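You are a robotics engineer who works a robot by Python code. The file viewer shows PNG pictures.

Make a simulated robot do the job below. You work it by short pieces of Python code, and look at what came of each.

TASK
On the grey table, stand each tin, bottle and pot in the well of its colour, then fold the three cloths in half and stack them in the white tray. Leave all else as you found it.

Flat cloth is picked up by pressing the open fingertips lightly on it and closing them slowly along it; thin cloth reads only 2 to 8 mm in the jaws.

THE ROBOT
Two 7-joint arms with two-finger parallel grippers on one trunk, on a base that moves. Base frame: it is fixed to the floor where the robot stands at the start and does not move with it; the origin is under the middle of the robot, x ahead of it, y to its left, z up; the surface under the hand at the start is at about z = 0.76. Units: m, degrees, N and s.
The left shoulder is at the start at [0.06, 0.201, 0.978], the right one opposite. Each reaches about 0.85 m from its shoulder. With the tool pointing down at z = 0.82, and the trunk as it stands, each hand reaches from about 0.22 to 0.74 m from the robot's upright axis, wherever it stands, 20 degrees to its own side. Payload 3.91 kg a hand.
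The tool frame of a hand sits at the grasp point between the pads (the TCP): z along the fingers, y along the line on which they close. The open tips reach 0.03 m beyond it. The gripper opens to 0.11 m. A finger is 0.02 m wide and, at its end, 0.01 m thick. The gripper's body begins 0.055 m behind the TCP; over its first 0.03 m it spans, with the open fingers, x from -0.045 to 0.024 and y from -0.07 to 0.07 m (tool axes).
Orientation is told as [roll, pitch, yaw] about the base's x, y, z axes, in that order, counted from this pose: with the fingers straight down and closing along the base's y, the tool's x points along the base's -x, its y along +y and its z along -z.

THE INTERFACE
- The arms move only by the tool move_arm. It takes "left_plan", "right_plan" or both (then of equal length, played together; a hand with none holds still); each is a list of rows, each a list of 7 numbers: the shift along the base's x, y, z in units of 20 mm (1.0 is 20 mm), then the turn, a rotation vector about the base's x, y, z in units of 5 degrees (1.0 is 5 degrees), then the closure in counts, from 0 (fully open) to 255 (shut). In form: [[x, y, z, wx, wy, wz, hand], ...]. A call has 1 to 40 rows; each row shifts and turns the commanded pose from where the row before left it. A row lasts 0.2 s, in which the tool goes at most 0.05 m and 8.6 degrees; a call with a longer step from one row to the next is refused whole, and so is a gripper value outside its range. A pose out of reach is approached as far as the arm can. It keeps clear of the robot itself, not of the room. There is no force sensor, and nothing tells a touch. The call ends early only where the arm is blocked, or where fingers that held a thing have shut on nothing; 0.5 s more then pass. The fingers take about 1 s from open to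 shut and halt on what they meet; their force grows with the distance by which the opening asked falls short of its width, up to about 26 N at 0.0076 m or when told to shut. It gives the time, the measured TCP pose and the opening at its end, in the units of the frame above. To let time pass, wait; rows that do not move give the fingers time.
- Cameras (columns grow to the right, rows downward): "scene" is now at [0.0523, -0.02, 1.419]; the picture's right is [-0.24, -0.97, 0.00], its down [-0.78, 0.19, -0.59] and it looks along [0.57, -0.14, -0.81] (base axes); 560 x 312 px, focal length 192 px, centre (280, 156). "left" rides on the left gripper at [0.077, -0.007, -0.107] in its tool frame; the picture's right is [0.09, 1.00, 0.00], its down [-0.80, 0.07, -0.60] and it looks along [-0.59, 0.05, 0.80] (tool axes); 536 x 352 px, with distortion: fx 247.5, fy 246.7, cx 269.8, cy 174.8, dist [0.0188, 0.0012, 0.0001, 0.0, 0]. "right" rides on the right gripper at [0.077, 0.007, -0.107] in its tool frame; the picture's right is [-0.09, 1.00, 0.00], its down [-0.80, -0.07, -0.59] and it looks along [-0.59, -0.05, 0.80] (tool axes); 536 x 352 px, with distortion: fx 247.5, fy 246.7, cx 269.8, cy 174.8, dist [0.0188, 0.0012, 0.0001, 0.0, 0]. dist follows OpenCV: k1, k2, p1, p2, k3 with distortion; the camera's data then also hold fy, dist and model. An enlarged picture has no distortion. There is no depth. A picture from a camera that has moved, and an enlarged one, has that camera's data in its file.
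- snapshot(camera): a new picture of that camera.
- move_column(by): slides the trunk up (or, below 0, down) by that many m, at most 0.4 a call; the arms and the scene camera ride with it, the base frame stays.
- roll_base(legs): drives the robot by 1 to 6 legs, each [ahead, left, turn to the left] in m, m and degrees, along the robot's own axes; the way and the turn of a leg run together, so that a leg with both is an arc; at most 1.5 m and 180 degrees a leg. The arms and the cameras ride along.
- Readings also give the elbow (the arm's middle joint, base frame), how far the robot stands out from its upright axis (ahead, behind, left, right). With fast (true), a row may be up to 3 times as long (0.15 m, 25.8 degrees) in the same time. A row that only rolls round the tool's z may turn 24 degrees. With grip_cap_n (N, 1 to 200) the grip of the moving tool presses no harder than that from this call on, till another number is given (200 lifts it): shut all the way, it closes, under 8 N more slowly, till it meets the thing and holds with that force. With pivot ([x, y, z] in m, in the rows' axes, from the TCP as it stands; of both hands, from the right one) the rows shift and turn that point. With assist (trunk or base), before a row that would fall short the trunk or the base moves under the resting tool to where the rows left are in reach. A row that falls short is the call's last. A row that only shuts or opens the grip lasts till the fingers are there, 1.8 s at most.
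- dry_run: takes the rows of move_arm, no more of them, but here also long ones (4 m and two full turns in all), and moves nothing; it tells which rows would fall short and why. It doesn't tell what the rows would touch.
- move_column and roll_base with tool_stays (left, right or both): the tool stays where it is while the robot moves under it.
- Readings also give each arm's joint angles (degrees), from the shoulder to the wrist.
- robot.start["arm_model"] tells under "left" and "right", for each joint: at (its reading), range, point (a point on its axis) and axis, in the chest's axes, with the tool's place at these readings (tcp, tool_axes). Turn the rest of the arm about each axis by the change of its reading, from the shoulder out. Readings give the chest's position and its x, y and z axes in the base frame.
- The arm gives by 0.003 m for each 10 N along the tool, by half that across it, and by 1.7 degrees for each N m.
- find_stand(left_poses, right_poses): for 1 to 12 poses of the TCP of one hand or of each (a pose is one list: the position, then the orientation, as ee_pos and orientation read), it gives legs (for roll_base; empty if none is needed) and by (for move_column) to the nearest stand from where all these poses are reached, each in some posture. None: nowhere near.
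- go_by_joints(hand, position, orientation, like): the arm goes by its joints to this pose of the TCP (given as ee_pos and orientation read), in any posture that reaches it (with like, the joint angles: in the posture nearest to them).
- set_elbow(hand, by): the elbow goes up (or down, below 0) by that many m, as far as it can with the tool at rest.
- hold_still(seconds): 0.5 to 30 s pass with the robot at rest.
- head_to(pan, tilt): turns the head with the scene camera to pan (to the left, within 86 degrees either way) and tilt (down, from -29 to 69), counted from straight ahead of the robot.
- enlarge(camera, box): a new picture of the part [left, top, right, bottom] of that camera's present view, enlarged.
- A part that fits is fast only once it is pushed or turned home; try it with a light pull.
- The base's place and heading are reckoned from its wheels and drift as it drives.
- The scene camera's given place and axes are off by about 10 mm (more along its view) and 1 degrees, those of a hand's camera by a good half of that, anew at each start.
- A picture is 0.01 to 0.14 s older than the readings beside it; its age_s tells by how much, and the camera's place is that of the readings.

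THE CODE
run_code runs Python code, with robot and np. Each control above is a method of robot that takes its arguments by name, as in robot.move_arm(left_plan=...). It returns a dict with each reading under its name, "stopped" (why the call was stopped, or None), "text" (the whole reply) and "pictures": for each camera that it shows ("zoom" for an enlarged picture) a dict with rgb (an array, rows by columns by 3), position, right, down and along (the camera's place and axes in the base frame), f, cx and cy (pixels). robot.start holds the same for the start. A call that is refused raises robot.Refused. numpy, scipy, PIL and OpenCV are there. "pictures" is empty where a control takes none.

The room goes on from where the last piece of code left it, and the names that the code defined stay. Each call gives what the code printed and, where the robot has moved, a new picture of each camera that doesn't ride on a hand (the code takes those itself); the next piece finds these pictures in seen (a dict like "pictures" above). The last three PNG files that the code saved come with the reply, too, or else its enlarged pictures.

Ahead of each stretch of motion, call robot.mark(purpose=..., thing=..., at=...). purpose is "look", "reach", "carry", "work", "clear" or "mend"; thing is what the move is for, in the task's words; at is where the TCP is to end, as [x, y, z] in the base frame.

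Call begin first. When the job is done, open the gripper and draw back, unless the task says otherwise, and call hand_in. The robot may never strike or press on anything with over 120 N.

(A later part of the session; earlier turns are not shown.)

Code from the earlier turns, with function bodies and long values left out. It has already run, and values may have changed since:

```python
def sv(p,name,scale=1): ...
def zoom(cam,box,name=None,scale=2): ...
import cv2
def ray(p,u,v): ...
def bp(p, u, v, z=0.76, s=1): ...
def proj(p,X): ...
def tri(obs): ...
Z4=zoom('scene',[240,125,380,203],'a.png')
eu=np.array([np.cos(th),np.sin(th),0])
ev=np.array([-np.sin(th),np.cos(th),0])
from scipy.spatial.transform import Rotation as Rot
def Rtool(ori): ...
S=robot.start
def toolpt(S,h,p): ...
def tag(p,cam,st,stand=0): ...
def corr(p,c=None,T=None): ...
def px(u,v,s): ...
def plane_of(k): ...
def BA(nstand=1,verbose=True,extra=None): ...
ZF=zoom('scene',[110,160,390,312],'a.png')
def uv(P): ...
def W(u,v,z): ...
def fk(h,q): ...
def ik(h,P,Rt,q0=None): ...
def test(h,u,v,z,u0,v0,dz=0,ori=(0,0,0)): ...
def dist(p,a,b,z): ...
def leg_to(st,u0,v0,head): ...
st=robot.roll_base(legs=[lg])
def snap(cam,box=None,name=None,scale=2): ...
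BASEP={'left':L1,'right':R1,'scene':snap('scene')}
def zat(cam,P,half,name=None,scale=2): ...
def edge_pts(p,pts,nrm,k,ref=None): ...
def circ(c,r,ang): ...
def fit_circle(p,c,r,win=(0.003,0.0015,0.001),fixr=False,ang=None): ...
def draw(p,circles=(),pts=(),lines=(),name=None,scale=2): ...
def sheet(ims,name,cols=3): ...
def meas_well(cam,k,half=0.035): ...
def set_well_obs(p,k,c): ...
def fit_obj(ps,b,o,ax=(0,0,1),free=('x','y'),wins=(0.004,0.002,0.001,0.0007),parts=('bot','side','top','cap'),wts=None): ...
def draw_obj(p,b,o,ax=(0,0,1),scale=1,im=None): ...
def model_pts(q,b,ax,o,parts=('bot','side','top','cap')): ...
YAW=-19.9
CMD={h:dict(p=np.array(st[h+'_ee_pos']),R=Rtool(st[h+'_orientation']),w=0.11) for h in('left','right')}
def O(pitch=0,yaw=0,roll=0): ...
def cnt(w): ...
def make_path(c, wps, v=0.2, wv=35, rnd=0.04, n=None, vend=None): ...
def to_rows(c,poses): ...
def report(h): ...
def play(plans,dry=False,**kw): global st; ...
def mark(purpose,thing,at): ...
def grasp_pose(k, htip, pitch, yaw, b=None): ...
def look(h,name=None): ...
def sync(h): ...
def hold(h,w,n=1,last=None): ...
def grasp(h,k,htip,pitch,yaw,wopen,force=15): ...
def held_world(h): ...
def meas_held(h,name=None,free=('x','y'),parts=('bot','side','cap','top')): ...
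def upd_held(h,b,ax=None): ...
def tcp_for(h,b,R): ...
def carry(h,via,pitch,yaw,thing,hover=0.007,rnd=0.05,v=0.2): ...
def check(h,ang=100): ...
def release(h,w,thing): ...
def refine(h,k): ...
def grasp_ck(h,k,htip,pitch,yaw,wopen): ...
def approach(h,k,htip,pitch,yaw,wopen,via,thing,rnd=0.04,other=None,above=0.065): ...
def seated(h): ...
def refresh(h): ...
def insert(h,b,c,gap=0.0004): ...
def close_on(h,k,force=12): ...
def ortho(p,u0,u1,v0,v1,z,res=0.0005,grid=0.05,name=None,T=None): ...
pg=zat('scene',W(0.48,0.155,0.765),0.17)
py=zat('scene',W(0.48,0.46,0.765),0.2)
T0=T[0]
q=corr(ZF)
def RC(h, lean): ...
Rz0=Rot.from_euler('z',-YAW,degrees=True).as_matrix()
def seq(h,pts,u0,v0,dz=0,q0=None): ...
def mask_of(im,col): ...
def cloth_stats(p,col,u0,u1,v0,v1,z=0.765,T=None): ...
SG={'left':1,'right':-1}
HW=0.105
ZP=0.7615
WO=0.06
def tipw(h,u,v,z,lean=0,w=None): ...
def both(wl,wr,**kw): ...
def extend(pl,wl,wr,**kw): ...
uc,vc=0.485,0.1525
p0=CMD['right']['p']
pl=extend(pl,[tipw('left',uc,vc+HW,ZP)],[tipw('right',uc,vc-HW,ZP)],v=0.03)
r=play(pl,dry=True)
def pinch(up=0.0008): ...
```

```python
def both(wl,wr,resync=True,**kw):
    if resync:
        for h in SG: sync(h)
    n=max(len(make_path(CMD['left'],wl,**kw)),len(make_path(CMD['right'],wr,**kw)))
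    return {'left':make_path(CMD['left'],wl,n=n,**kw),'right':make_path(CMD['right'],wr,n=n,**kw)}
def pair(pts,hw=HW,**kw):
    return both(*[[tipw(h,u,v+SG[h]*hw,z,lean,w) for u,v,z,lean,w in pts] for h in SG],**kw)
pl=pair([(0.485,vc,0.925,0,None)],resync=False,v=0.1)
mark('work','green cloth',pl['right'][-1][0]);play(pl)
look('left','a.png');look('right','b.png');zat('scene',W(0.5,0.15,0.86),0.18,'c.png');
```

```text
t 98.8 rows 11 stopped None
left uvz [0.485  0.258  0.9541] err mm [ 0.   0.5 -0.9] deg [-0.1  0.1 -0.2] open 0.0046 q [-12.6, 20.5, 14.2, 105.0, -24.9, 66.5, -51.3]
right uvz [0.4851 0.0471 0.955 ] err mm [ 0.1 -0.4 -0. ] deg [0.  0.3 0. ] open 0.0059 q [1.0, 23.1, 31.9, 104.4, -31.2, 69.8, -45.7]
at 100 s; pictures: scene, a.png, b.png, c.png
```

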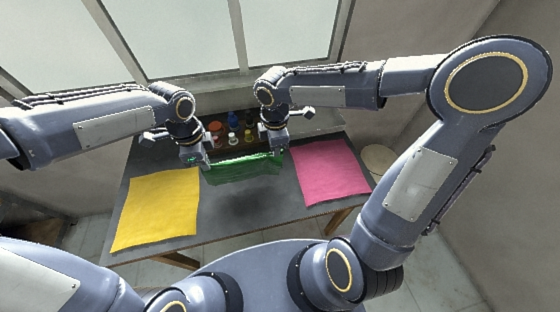

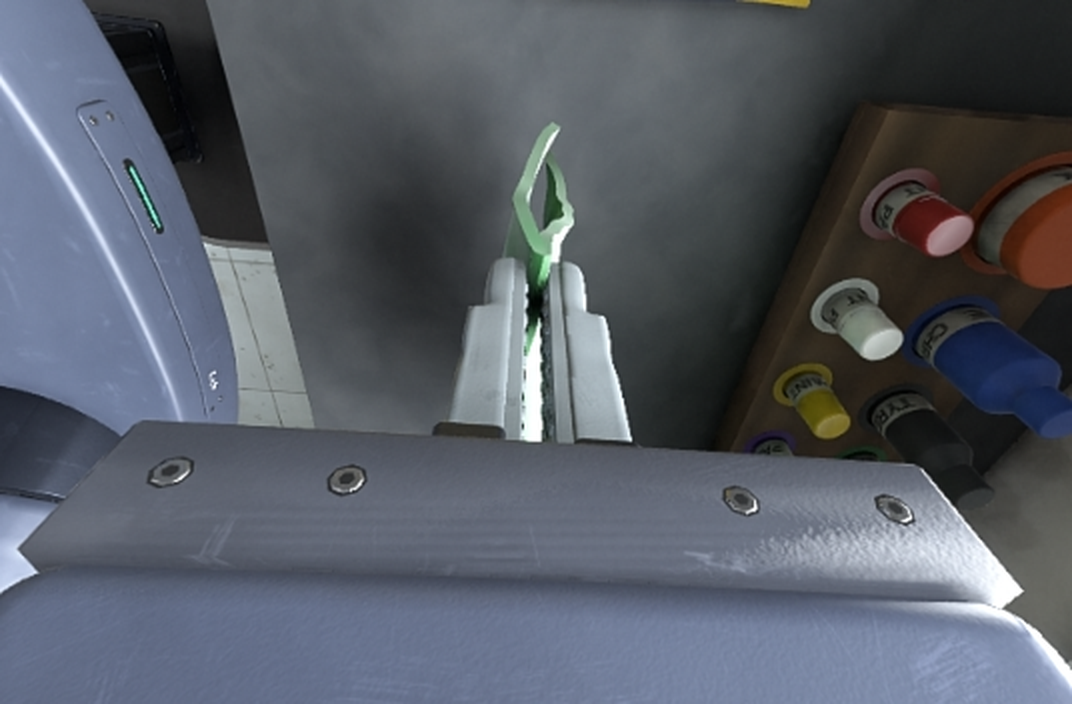

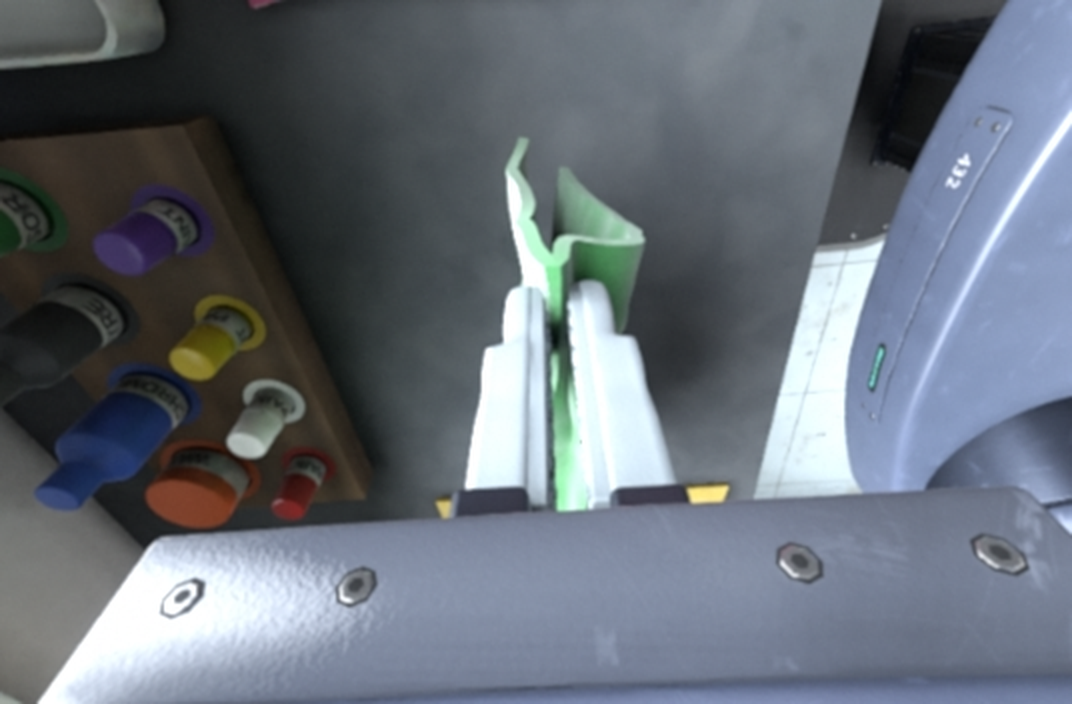

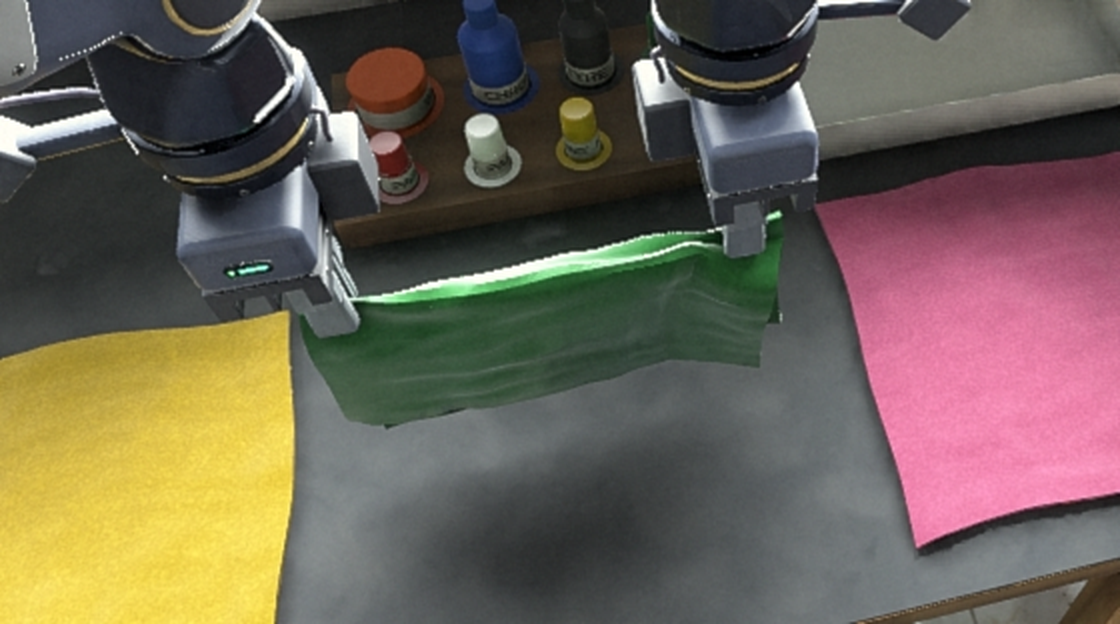

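```python
zl=zat('left',W(0.485,0.275,0.86),0.045,'a.png');zr=zat('right',W(0.485,0.03,0.86),0.045,'b.png')
zs=zat('scene',W(0.5,0.15,0.86),0.18)
def T2(*obs): 
    X,r=tri([(corr(p),u,v,2) for p,u,v in obs]);return uv(X),r
print('nearL',T2((zs,350,420),(BASEP['left'],555,124)));print('farL',T2((zs,387,428),(BASEP['left'],548,158)))
print('nearR',T2((zs,760,366),(BASEP['right'],563,167)));print('farR',T2((zs,780,322),(BASEP['right'],524,139)))
zat('scene',W(0.485,0.15,0.85),0.09,'c.png');
```

```text
nearL (array([0.4905, 0.2838, 0.8113]), [0.0018, 0.0018])
farL (array([0.4888, 0.2656, 0.7976]), [0.0027, 0.0027])
nearR (array([0.4763, 0.0404, 0.7983]), [0.0017, 0.0017])
farR (array([0.4937, 0.0225, 0.8155]), [0.0008, 0.0008])
at 101 s; pictures: a.png, b.png, c.png
```

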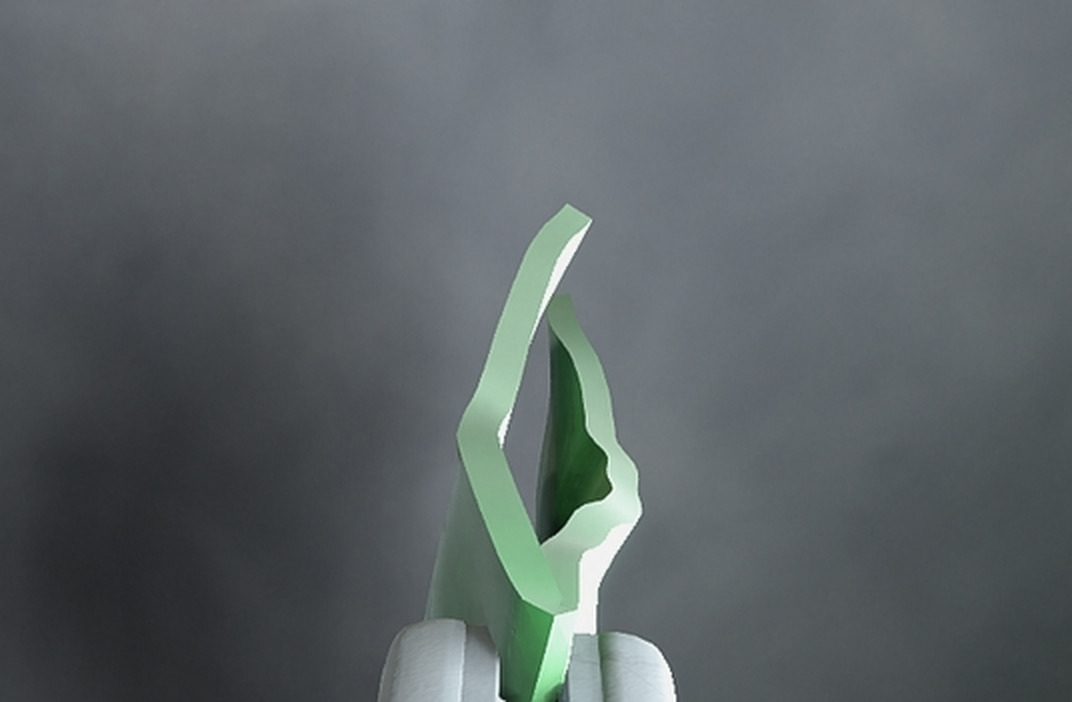

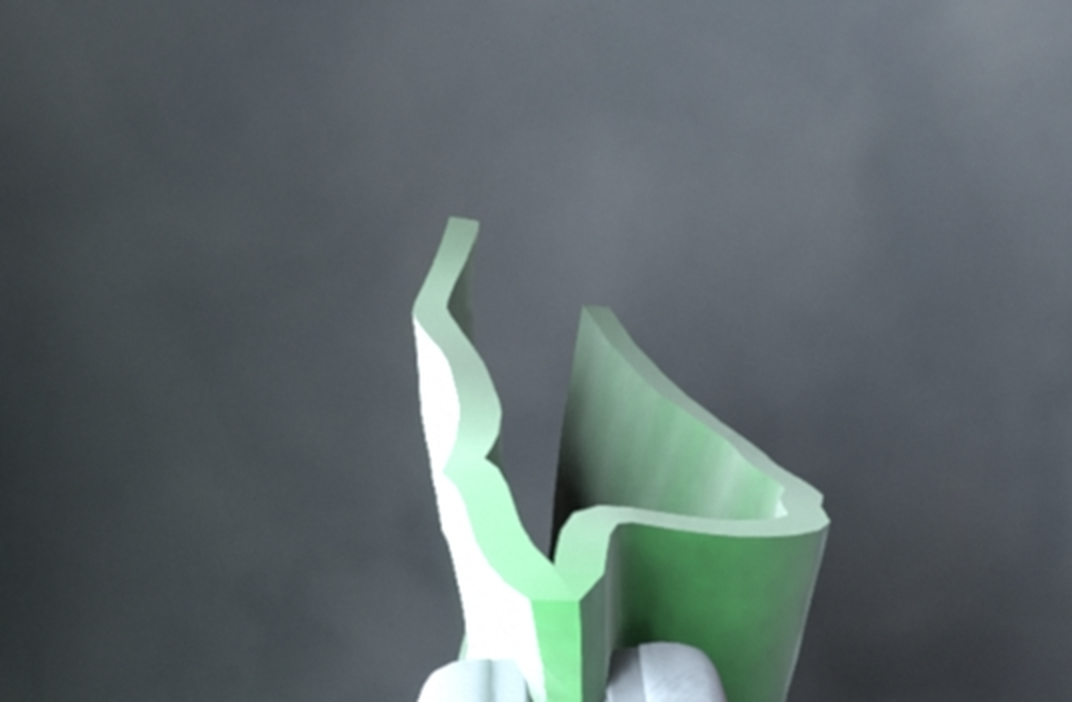

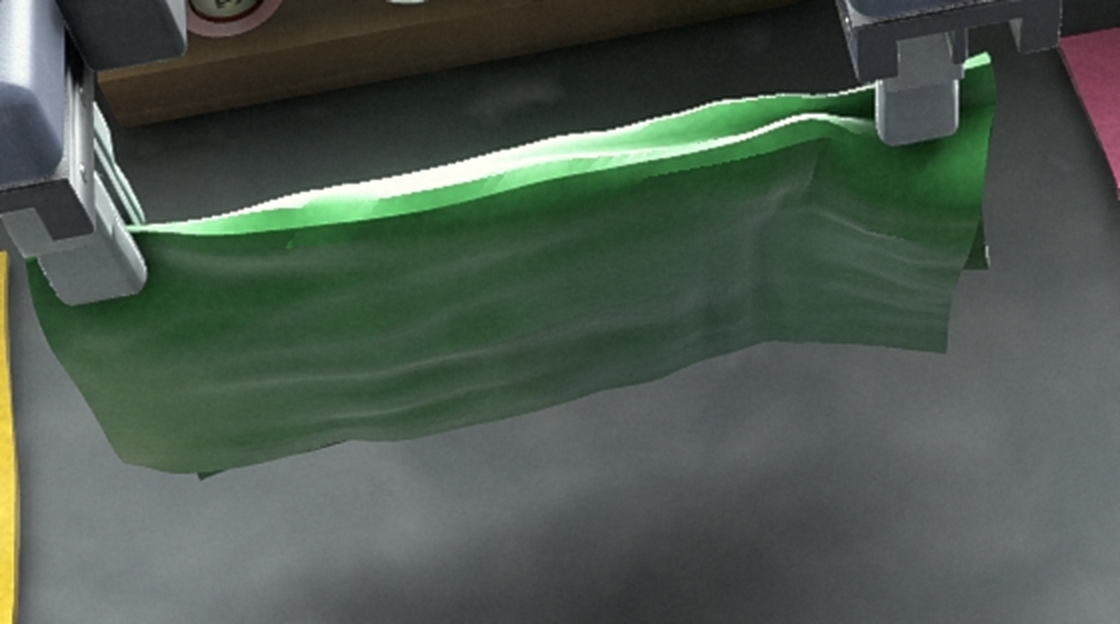

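```python
sv(BASEP['scene'],'a.png',2);sv(S['pictures']['scene'],'b.png',2)
ps0=tag(S['pictures']['scene'],'scene',S,0)
for u,v in ((430,235),(465,312),(405,185),(0,262),(60,250),(75,215),(130,157)): print((u,v),uv(bp(corr(ps0),u,v,0)))
pz=snap('scene',[340,100,560,312],'c.png')
```

```text
(430, 235) [ 0.5108 -1.0219  0.    ]
(465, 312) [ 0.096  -1.0779  0.    ]
(405, 185) [ 0.8938 -0.9515  0.    ]
(0, 262) [0.024  1.7905 0.    ]
(60, 250) [0.132  1.4631 0.    ]
(75, 215) [0.3602 1.5358 0.    ]
(130, 157) [0.9005 1.4309 0.    ]
at 101 s; pictures: a.png, b.png, c.png
```

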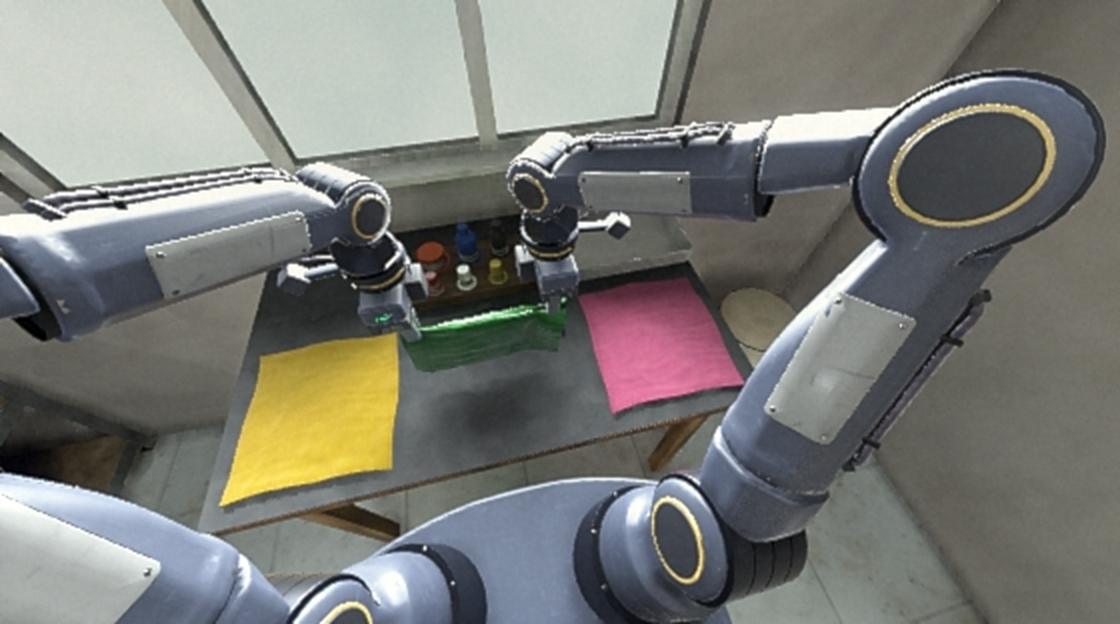

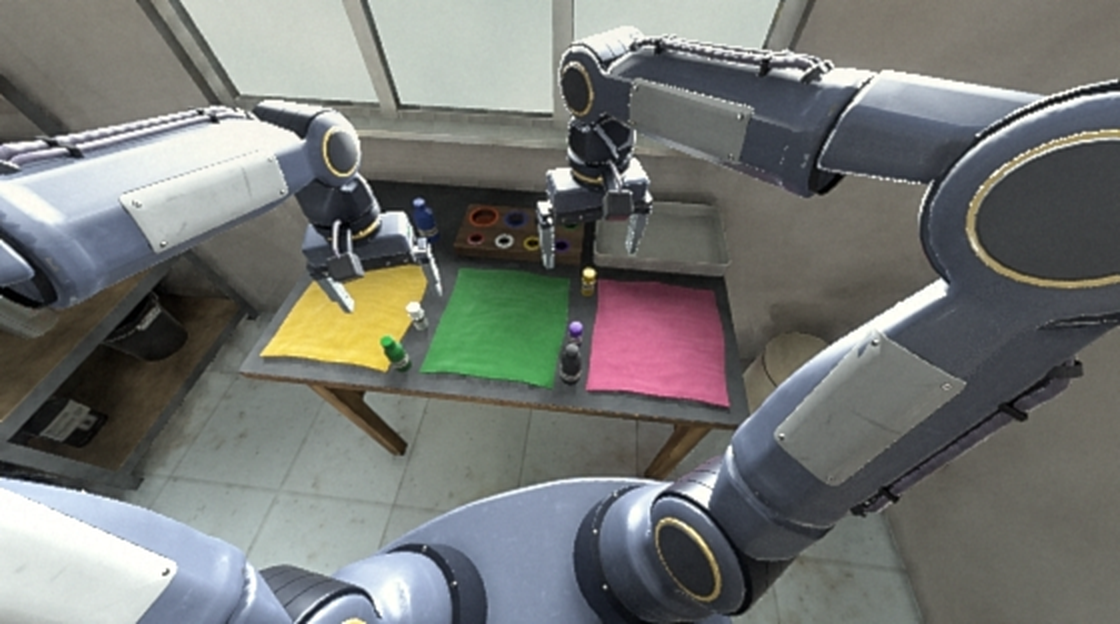

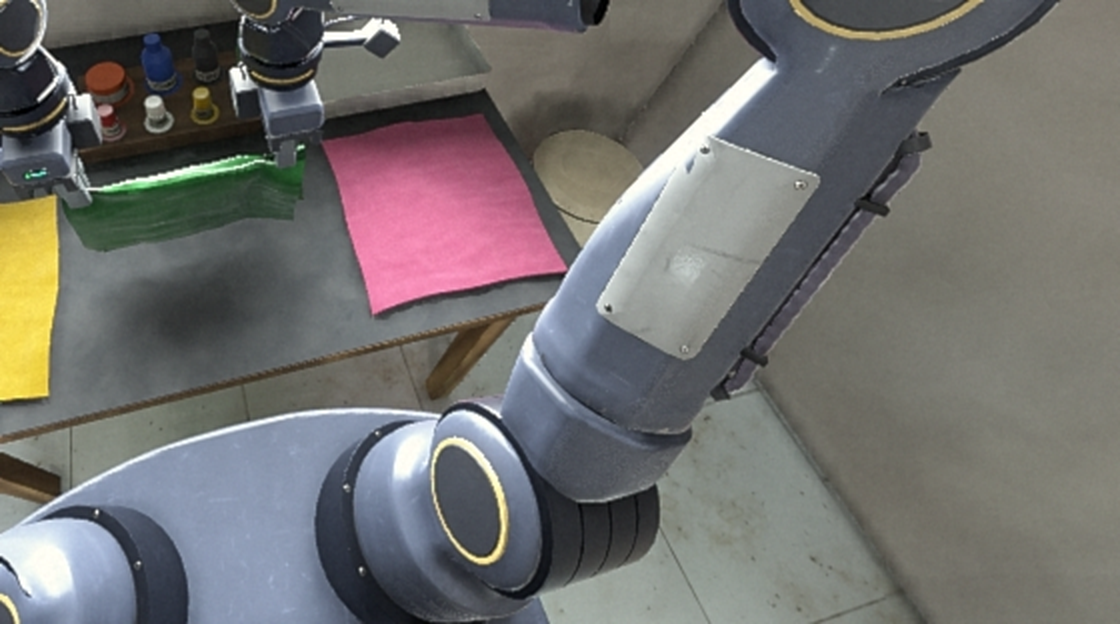

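```python
def roll_to(u0,v0,purpose,thing,**kw):
    global st
    lg=leg_to(st,u0,v0,-19.9);lg[2]=0.0 if abs(lg[2])<1 else lg[2]
    x,y,_=st['robot x, y, heading'];d=W(u0,v0,0)-np.array([x,y,0]);old={h:Rtool(st[h+'_orientation']) for h in SG}
    mark(purpose,thing,np.array(st['right_ee_pos'])+d)
    st=robot.roll_base(legs=[lg],**kw);x,y,hd=st['robot x, y, heading'];print('t',st['time_s'],'stand',uv([x,y,0]),hd,st['stopped'])
    for h in SG:
        sync(h);CMD[h]['R']=Rtool(st[h+'_orientation']);report(h)
roll_to(0.05,-0.08,'carry','green cloth')
look('left');look('right')
pt=zat('scene',W(0.72,-0.1,0.79),0.17,'a.png')
ortho(pt,0.58,0.92,-0.38,0.30,0.80,name='b.png',res=0.0005);
```

```text
t 102.1 stand [ 0.0498 -0.0773  0.    ] -20.4 None
left uvz [0.4478 0.0202 0.9544] err mm [0. 0. 0.] deg [0. 0. 0.] open 0.0046 q [-12.5, 20.5, 14.1, 105.0, -24.9, 66.5, -51.4]
right uvz [ 0.4471 -0.1907  0.9547] err mm [0. 0. 0.] deg [0. 0. 0.] open 0.0059 q [0.9, 23.2, 31.9, 104.4, -31.2, 69.9, -45.6]
at 103 s; pictures: scene, a.png, b.png
```

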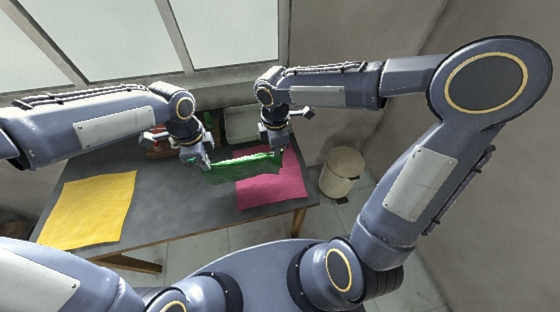

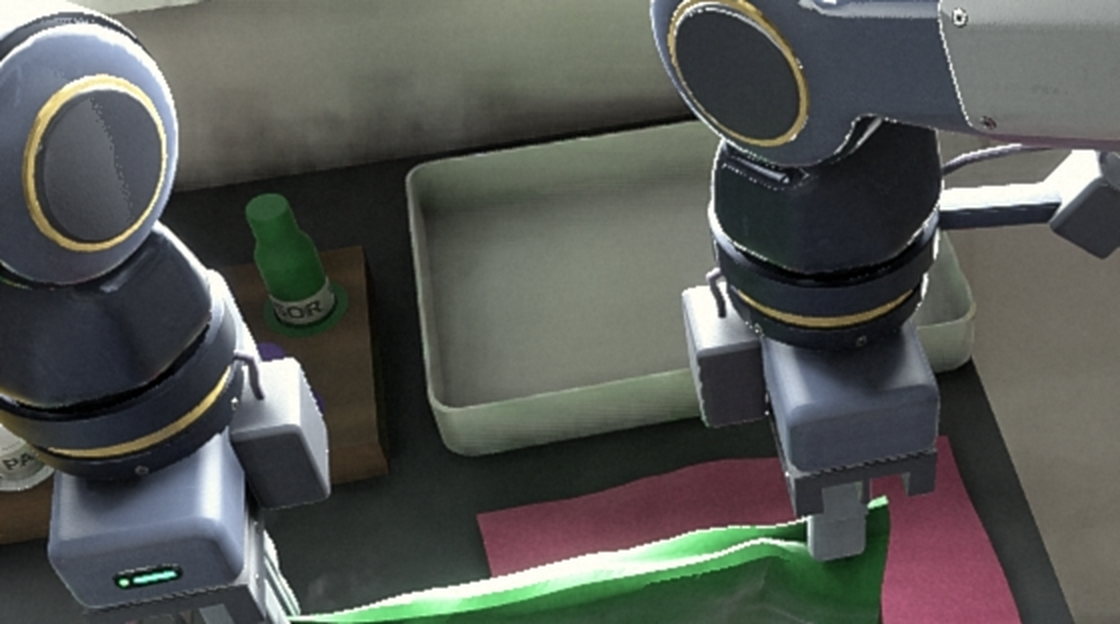

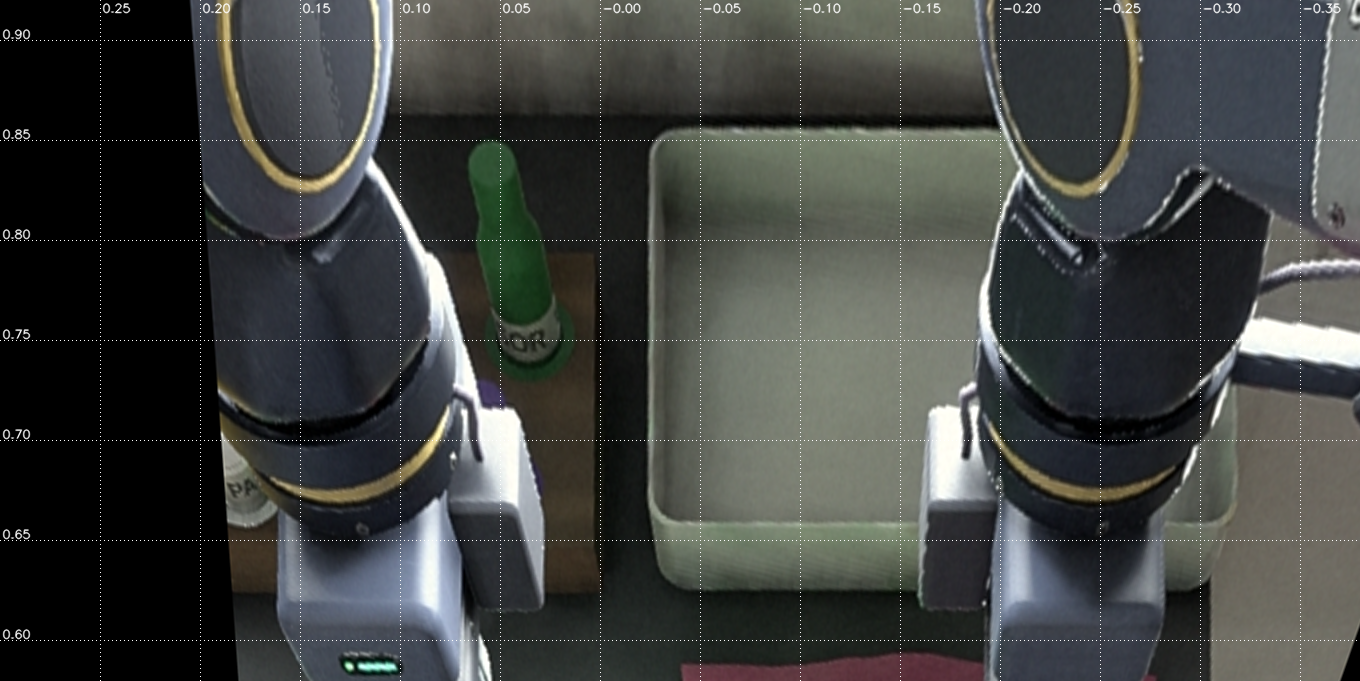

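```python
VT=-0.1715
print('sill/wall',[uv(bp(corr(pt),u,v,0.76,2)) for u,v in ((300,176),)])
pl=pair([(0.52,-0.13,0.955,8,None),(0.62,VT,0.955,20,None),(0.836,VT,0.945,40,None)],v=0.16,rnd=0.06)
r=play(pl,dry=True)
if 'every row' in r['text']:
    mark('carry','green cloth',tipw('right',0.714,VT-HW,0.777,28)[0]);play(pl)
    look('left','a.png');look('right','b.png');zat('scene',W(0.78,VT,0.85),0.16,'c.png')
```

```text
sill/wall [array([0.9106, 0.0442, 0.76  ])]
every row is in reach
t 107.0 rows 15 stopped None
left uvz [ 0.8168 -0.0637  0.9685] err mm [0.1 2.8 0.5] deg [-0.1  0.1 -0.2] open 0.0044 q [-18.6, 66.2, 7.8, 34.6, -46.0, 52.3, -57.2]
right uvz [ 0.8173 -0.2736  0.9677] err mm [ 0.6  2.9 -0.3] deg [-0.3 -0.   0.1] open 0.0055 q [2.7, 55.9, 23.5, 47.1, -53.8, 47.5, -67.3]
at 107 s; pictures: scene, a.png, b.png, c.png
```

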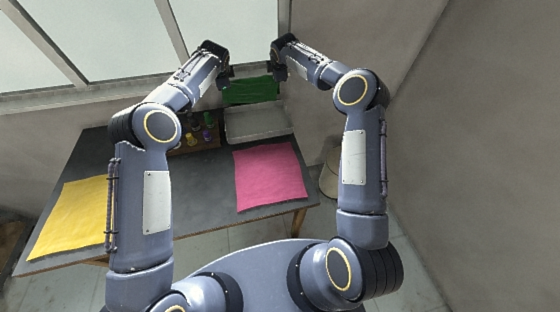

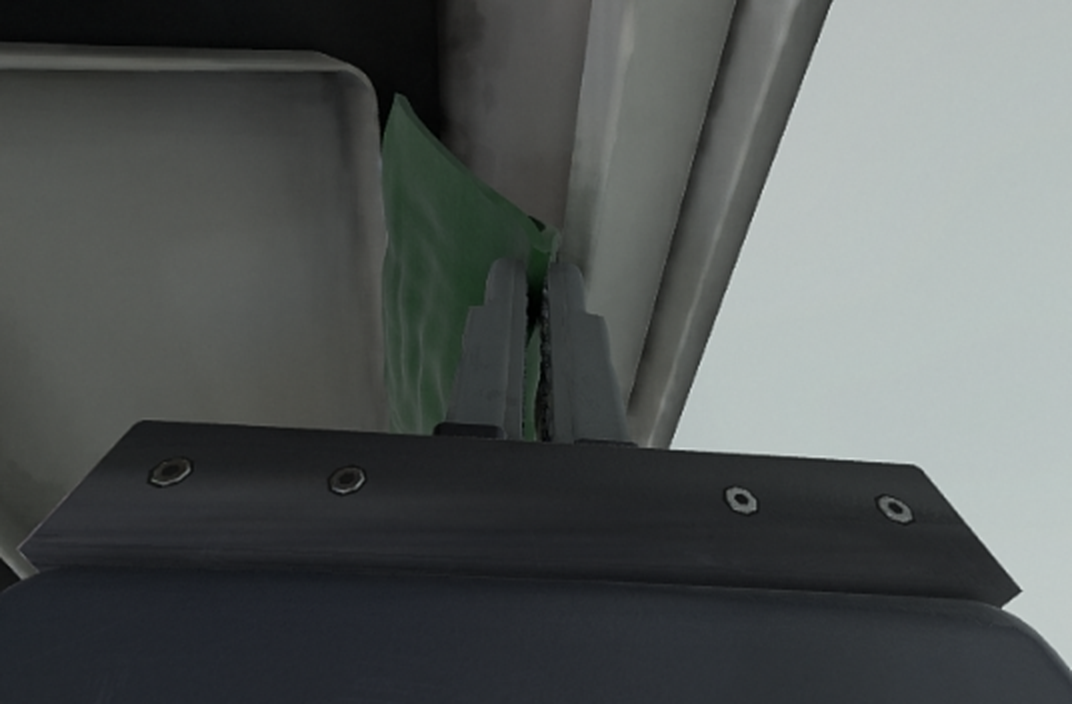

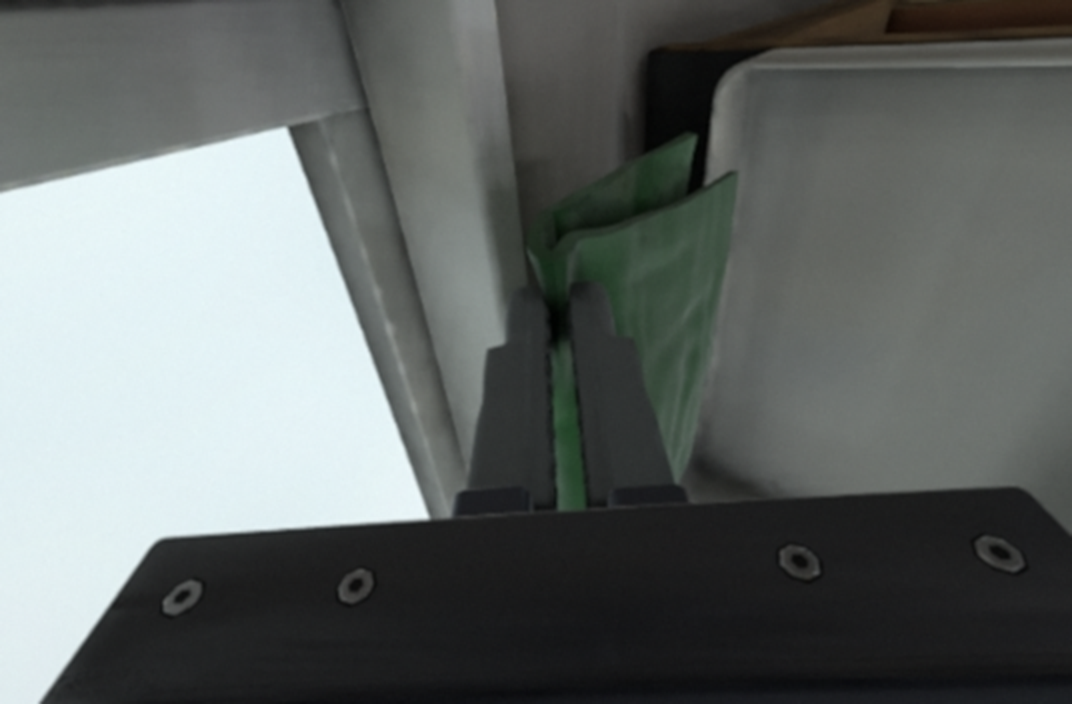

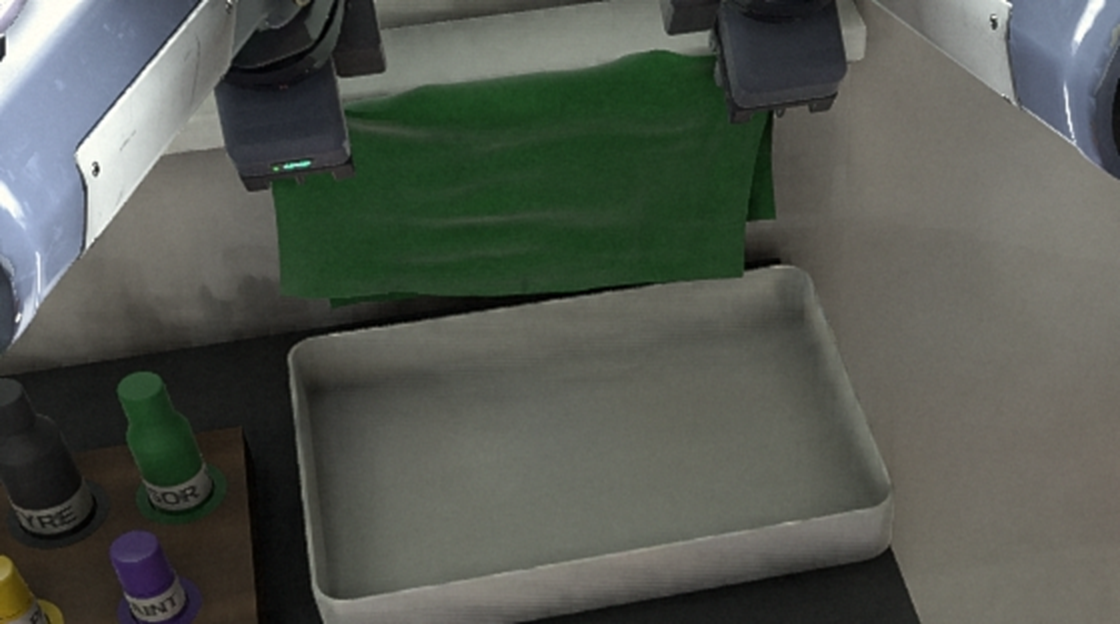

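```python
look('left');look('right');zs=zat('scene',W(0.78,VT,0.85),0.16,'a.png')
print(st['robot x, y, heading'])
print('nearL',T2((zs,283,294),(BASEP['left'],399,94)))
print('nearR',T2((zs,743,276),(BASEP['right'],738,172)));print('farR',T2((zs,775,218),(BASEP['right'],695,133)))
sheet([ortho(zs,0.62,0.92,-0.36,0.02,0.80),ortho(BASEP['left'],0.62,0.92,-0.36,0.02,0.80),ortho(BASEP['right'],0.62,0.92,-0.36,0.02,0.80)],'b.png',2)
```

```text
[0.0207, -0.0892, -20.4]
nearL (array([ 0.8513, -0.0308,  0.8341]), [0.0002, 0.0002])
nearR (array([ 0.8365, -0.2776,  0.8123]), [0.001, 0.001])
farR (array([ 0.8464, -0.299 ,  0.8394]), [0.0004, 0.0004])
at 107 s; pictures: a.png, b.png
```

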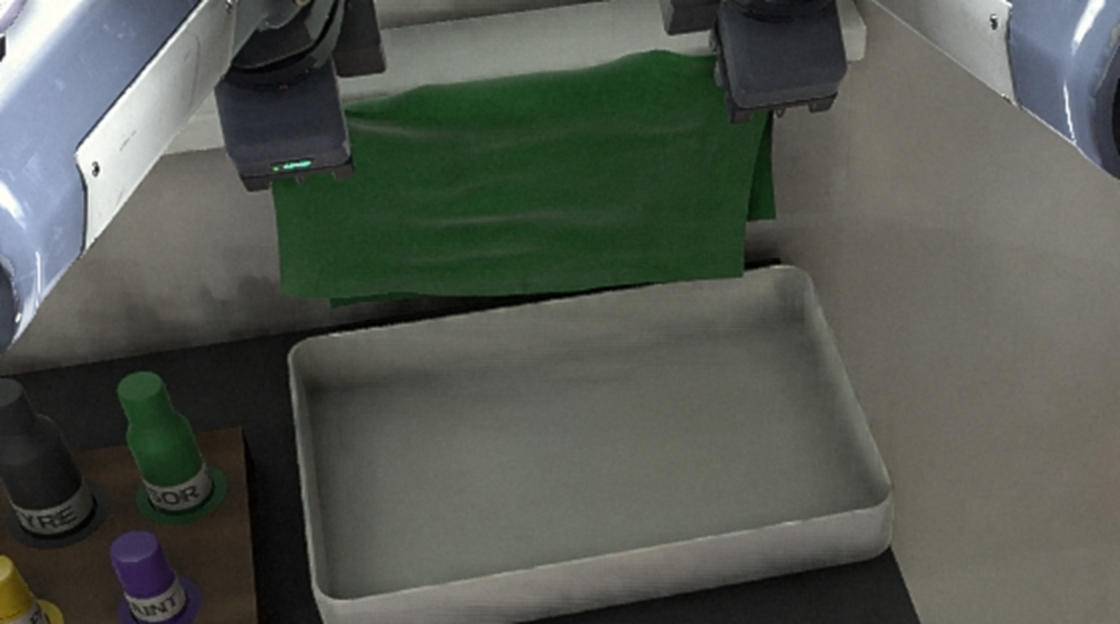

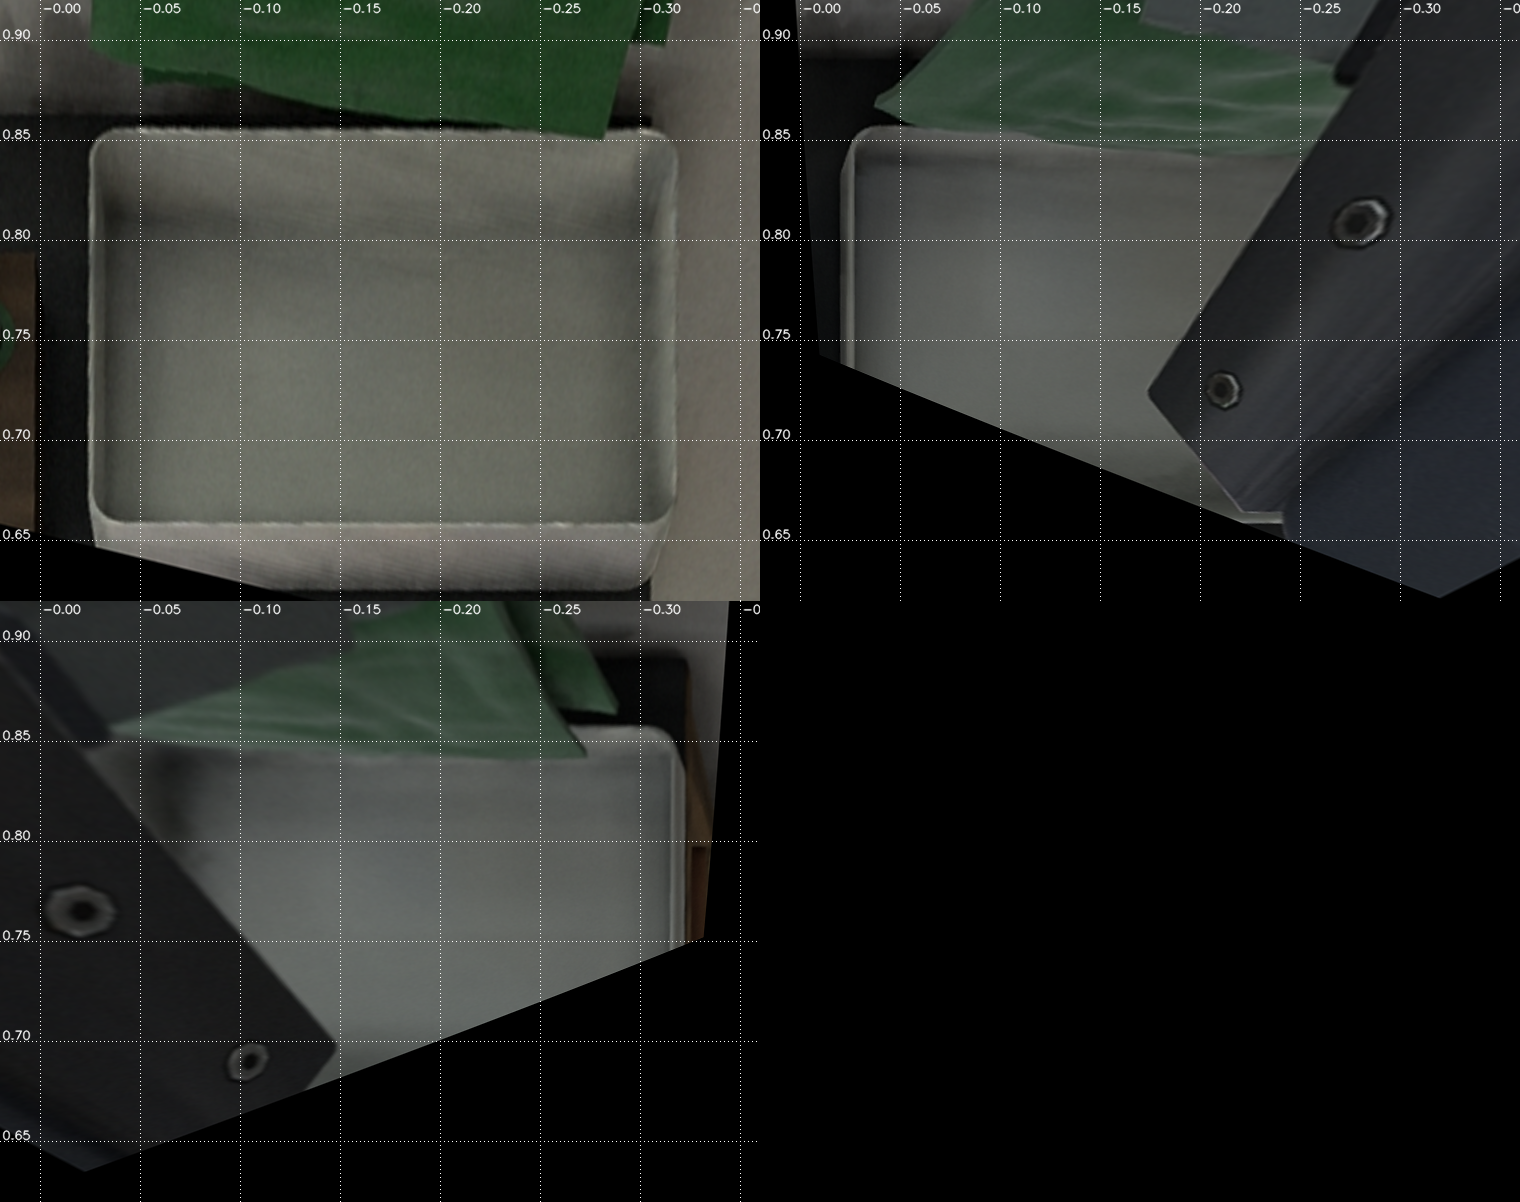

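```python
VT=-0.1745
pl=pair([(0.829,VT,0.90,38,None),(0.80,VT,0.879,36,None),(0.772,VT,0.848,34,None)],v=0.06,rnd=0.012)
r=play(pl,dry=True)
if 'every row' in r['text']:
    play(pl)
    look('left','a.png');look('right','b.png');zat('scene',W(0.78,VT,0.80),0.12,'c.png')
```

```text
every row is in reach
t 111.2 rows 13 stopped None
left uvz [ 0.7552 -0.07    0.8722] err mm [ 0.  -0.5 -0.7] deg [-0.2 -0.1 -0.2] open 0.0044 q [-19.2, 62.0, 2.4, 59.0, -48.7, 40.6, -43.2]
right uvz [ 0.7542 -0.28    0.8743] err mm [-1.  -0.5  1.4] deg [ 0.1 -0.1  0.2] open 0.0055 q [6.4, 51.6, 17.6, 69.0, -56.5, 36.7, -56.5]
at 111 s; pictures: scene, a.png, b.png, c.png
```

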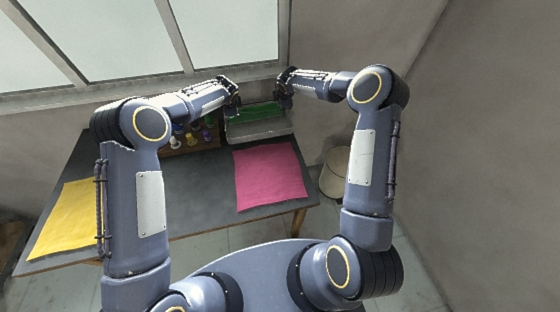

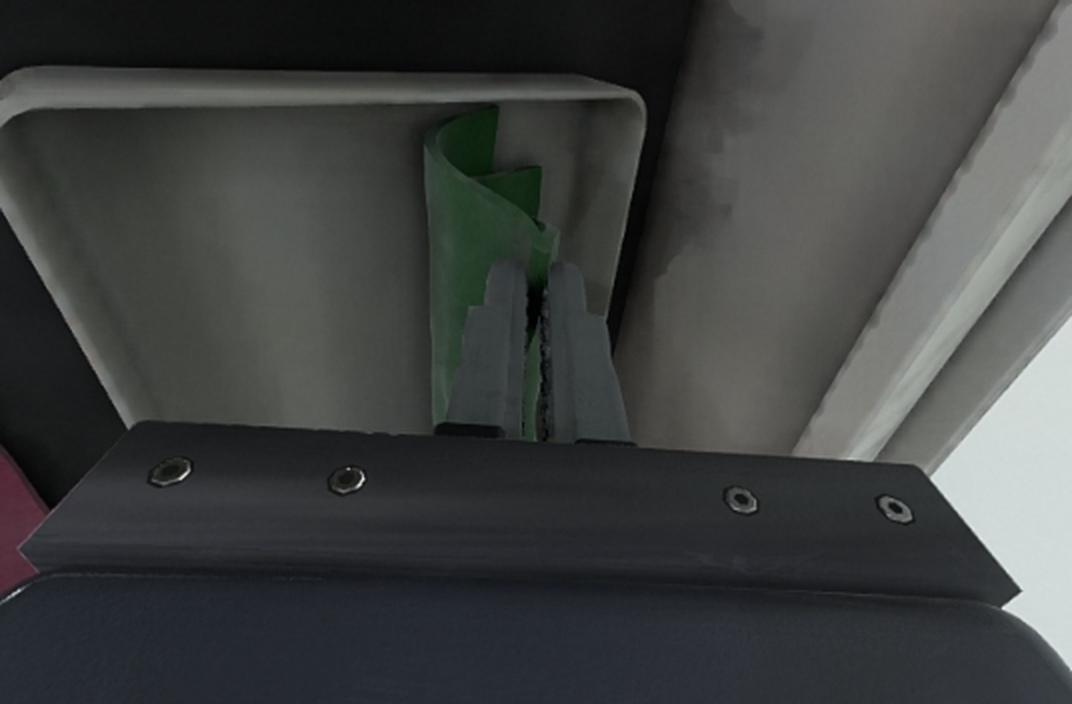

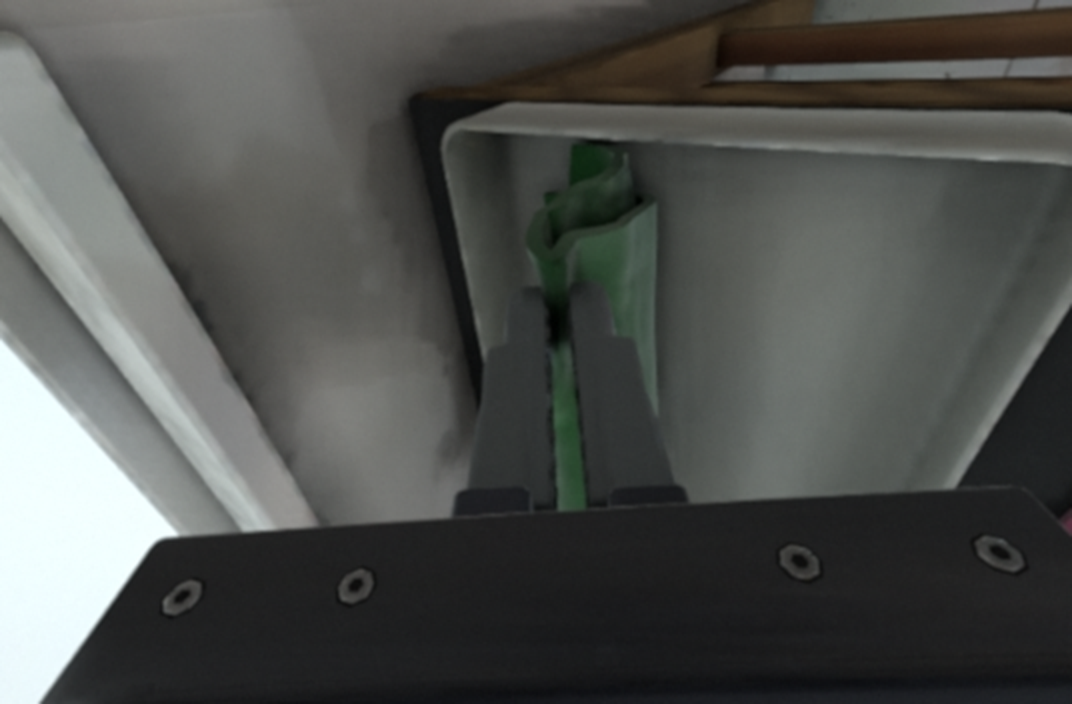

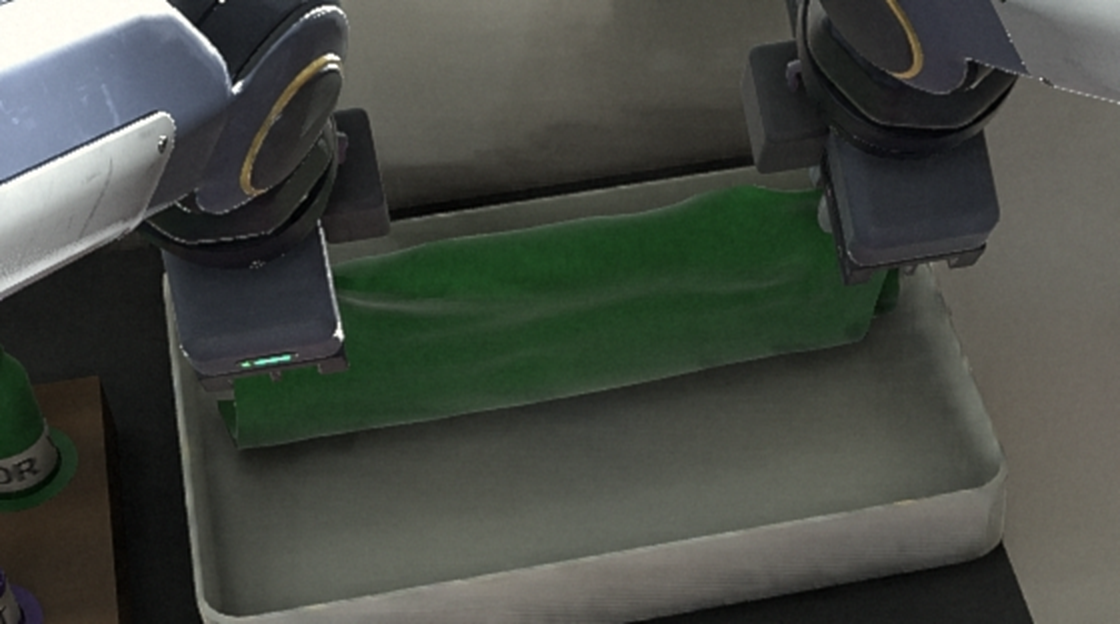

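```python
pl=pair([(0.735,VT,0.803,30,None),(0.713,VT,0.779,27,None)],v=0.06,rnd=0.012)
r=play(pl,dry=True)
if 'every row' in r['text']:
    play(pl)
    look('left','a.png');look('right','b.png');zs=zat('scene',W(0.76,VT,0.78),0.12,'c.png')
```

```text
every row is in reach
t 113.6 rows 10 stopped None
left uvz [ 0.6993 -0.0695  0.8056] err mm [-0.1 -0.  -0.1] deg [ 0.1 -0.  -0.2] open 0.0044 q [-18.8, 62.0, 1.7, 70.6, -50.4, 37.1, -36.8]
right uvz [ 0.6997 -0.2792  0.8061] err mm [0.3 0.3 0.4] deg [ 0.  -0.1  0.1] open 0.0055 q [7.9, 51.9, 15.0, 79.8, -59.8, 33.5, -49.8]
at 114 s; pictures: scene, a.png, b.png, c.png
```

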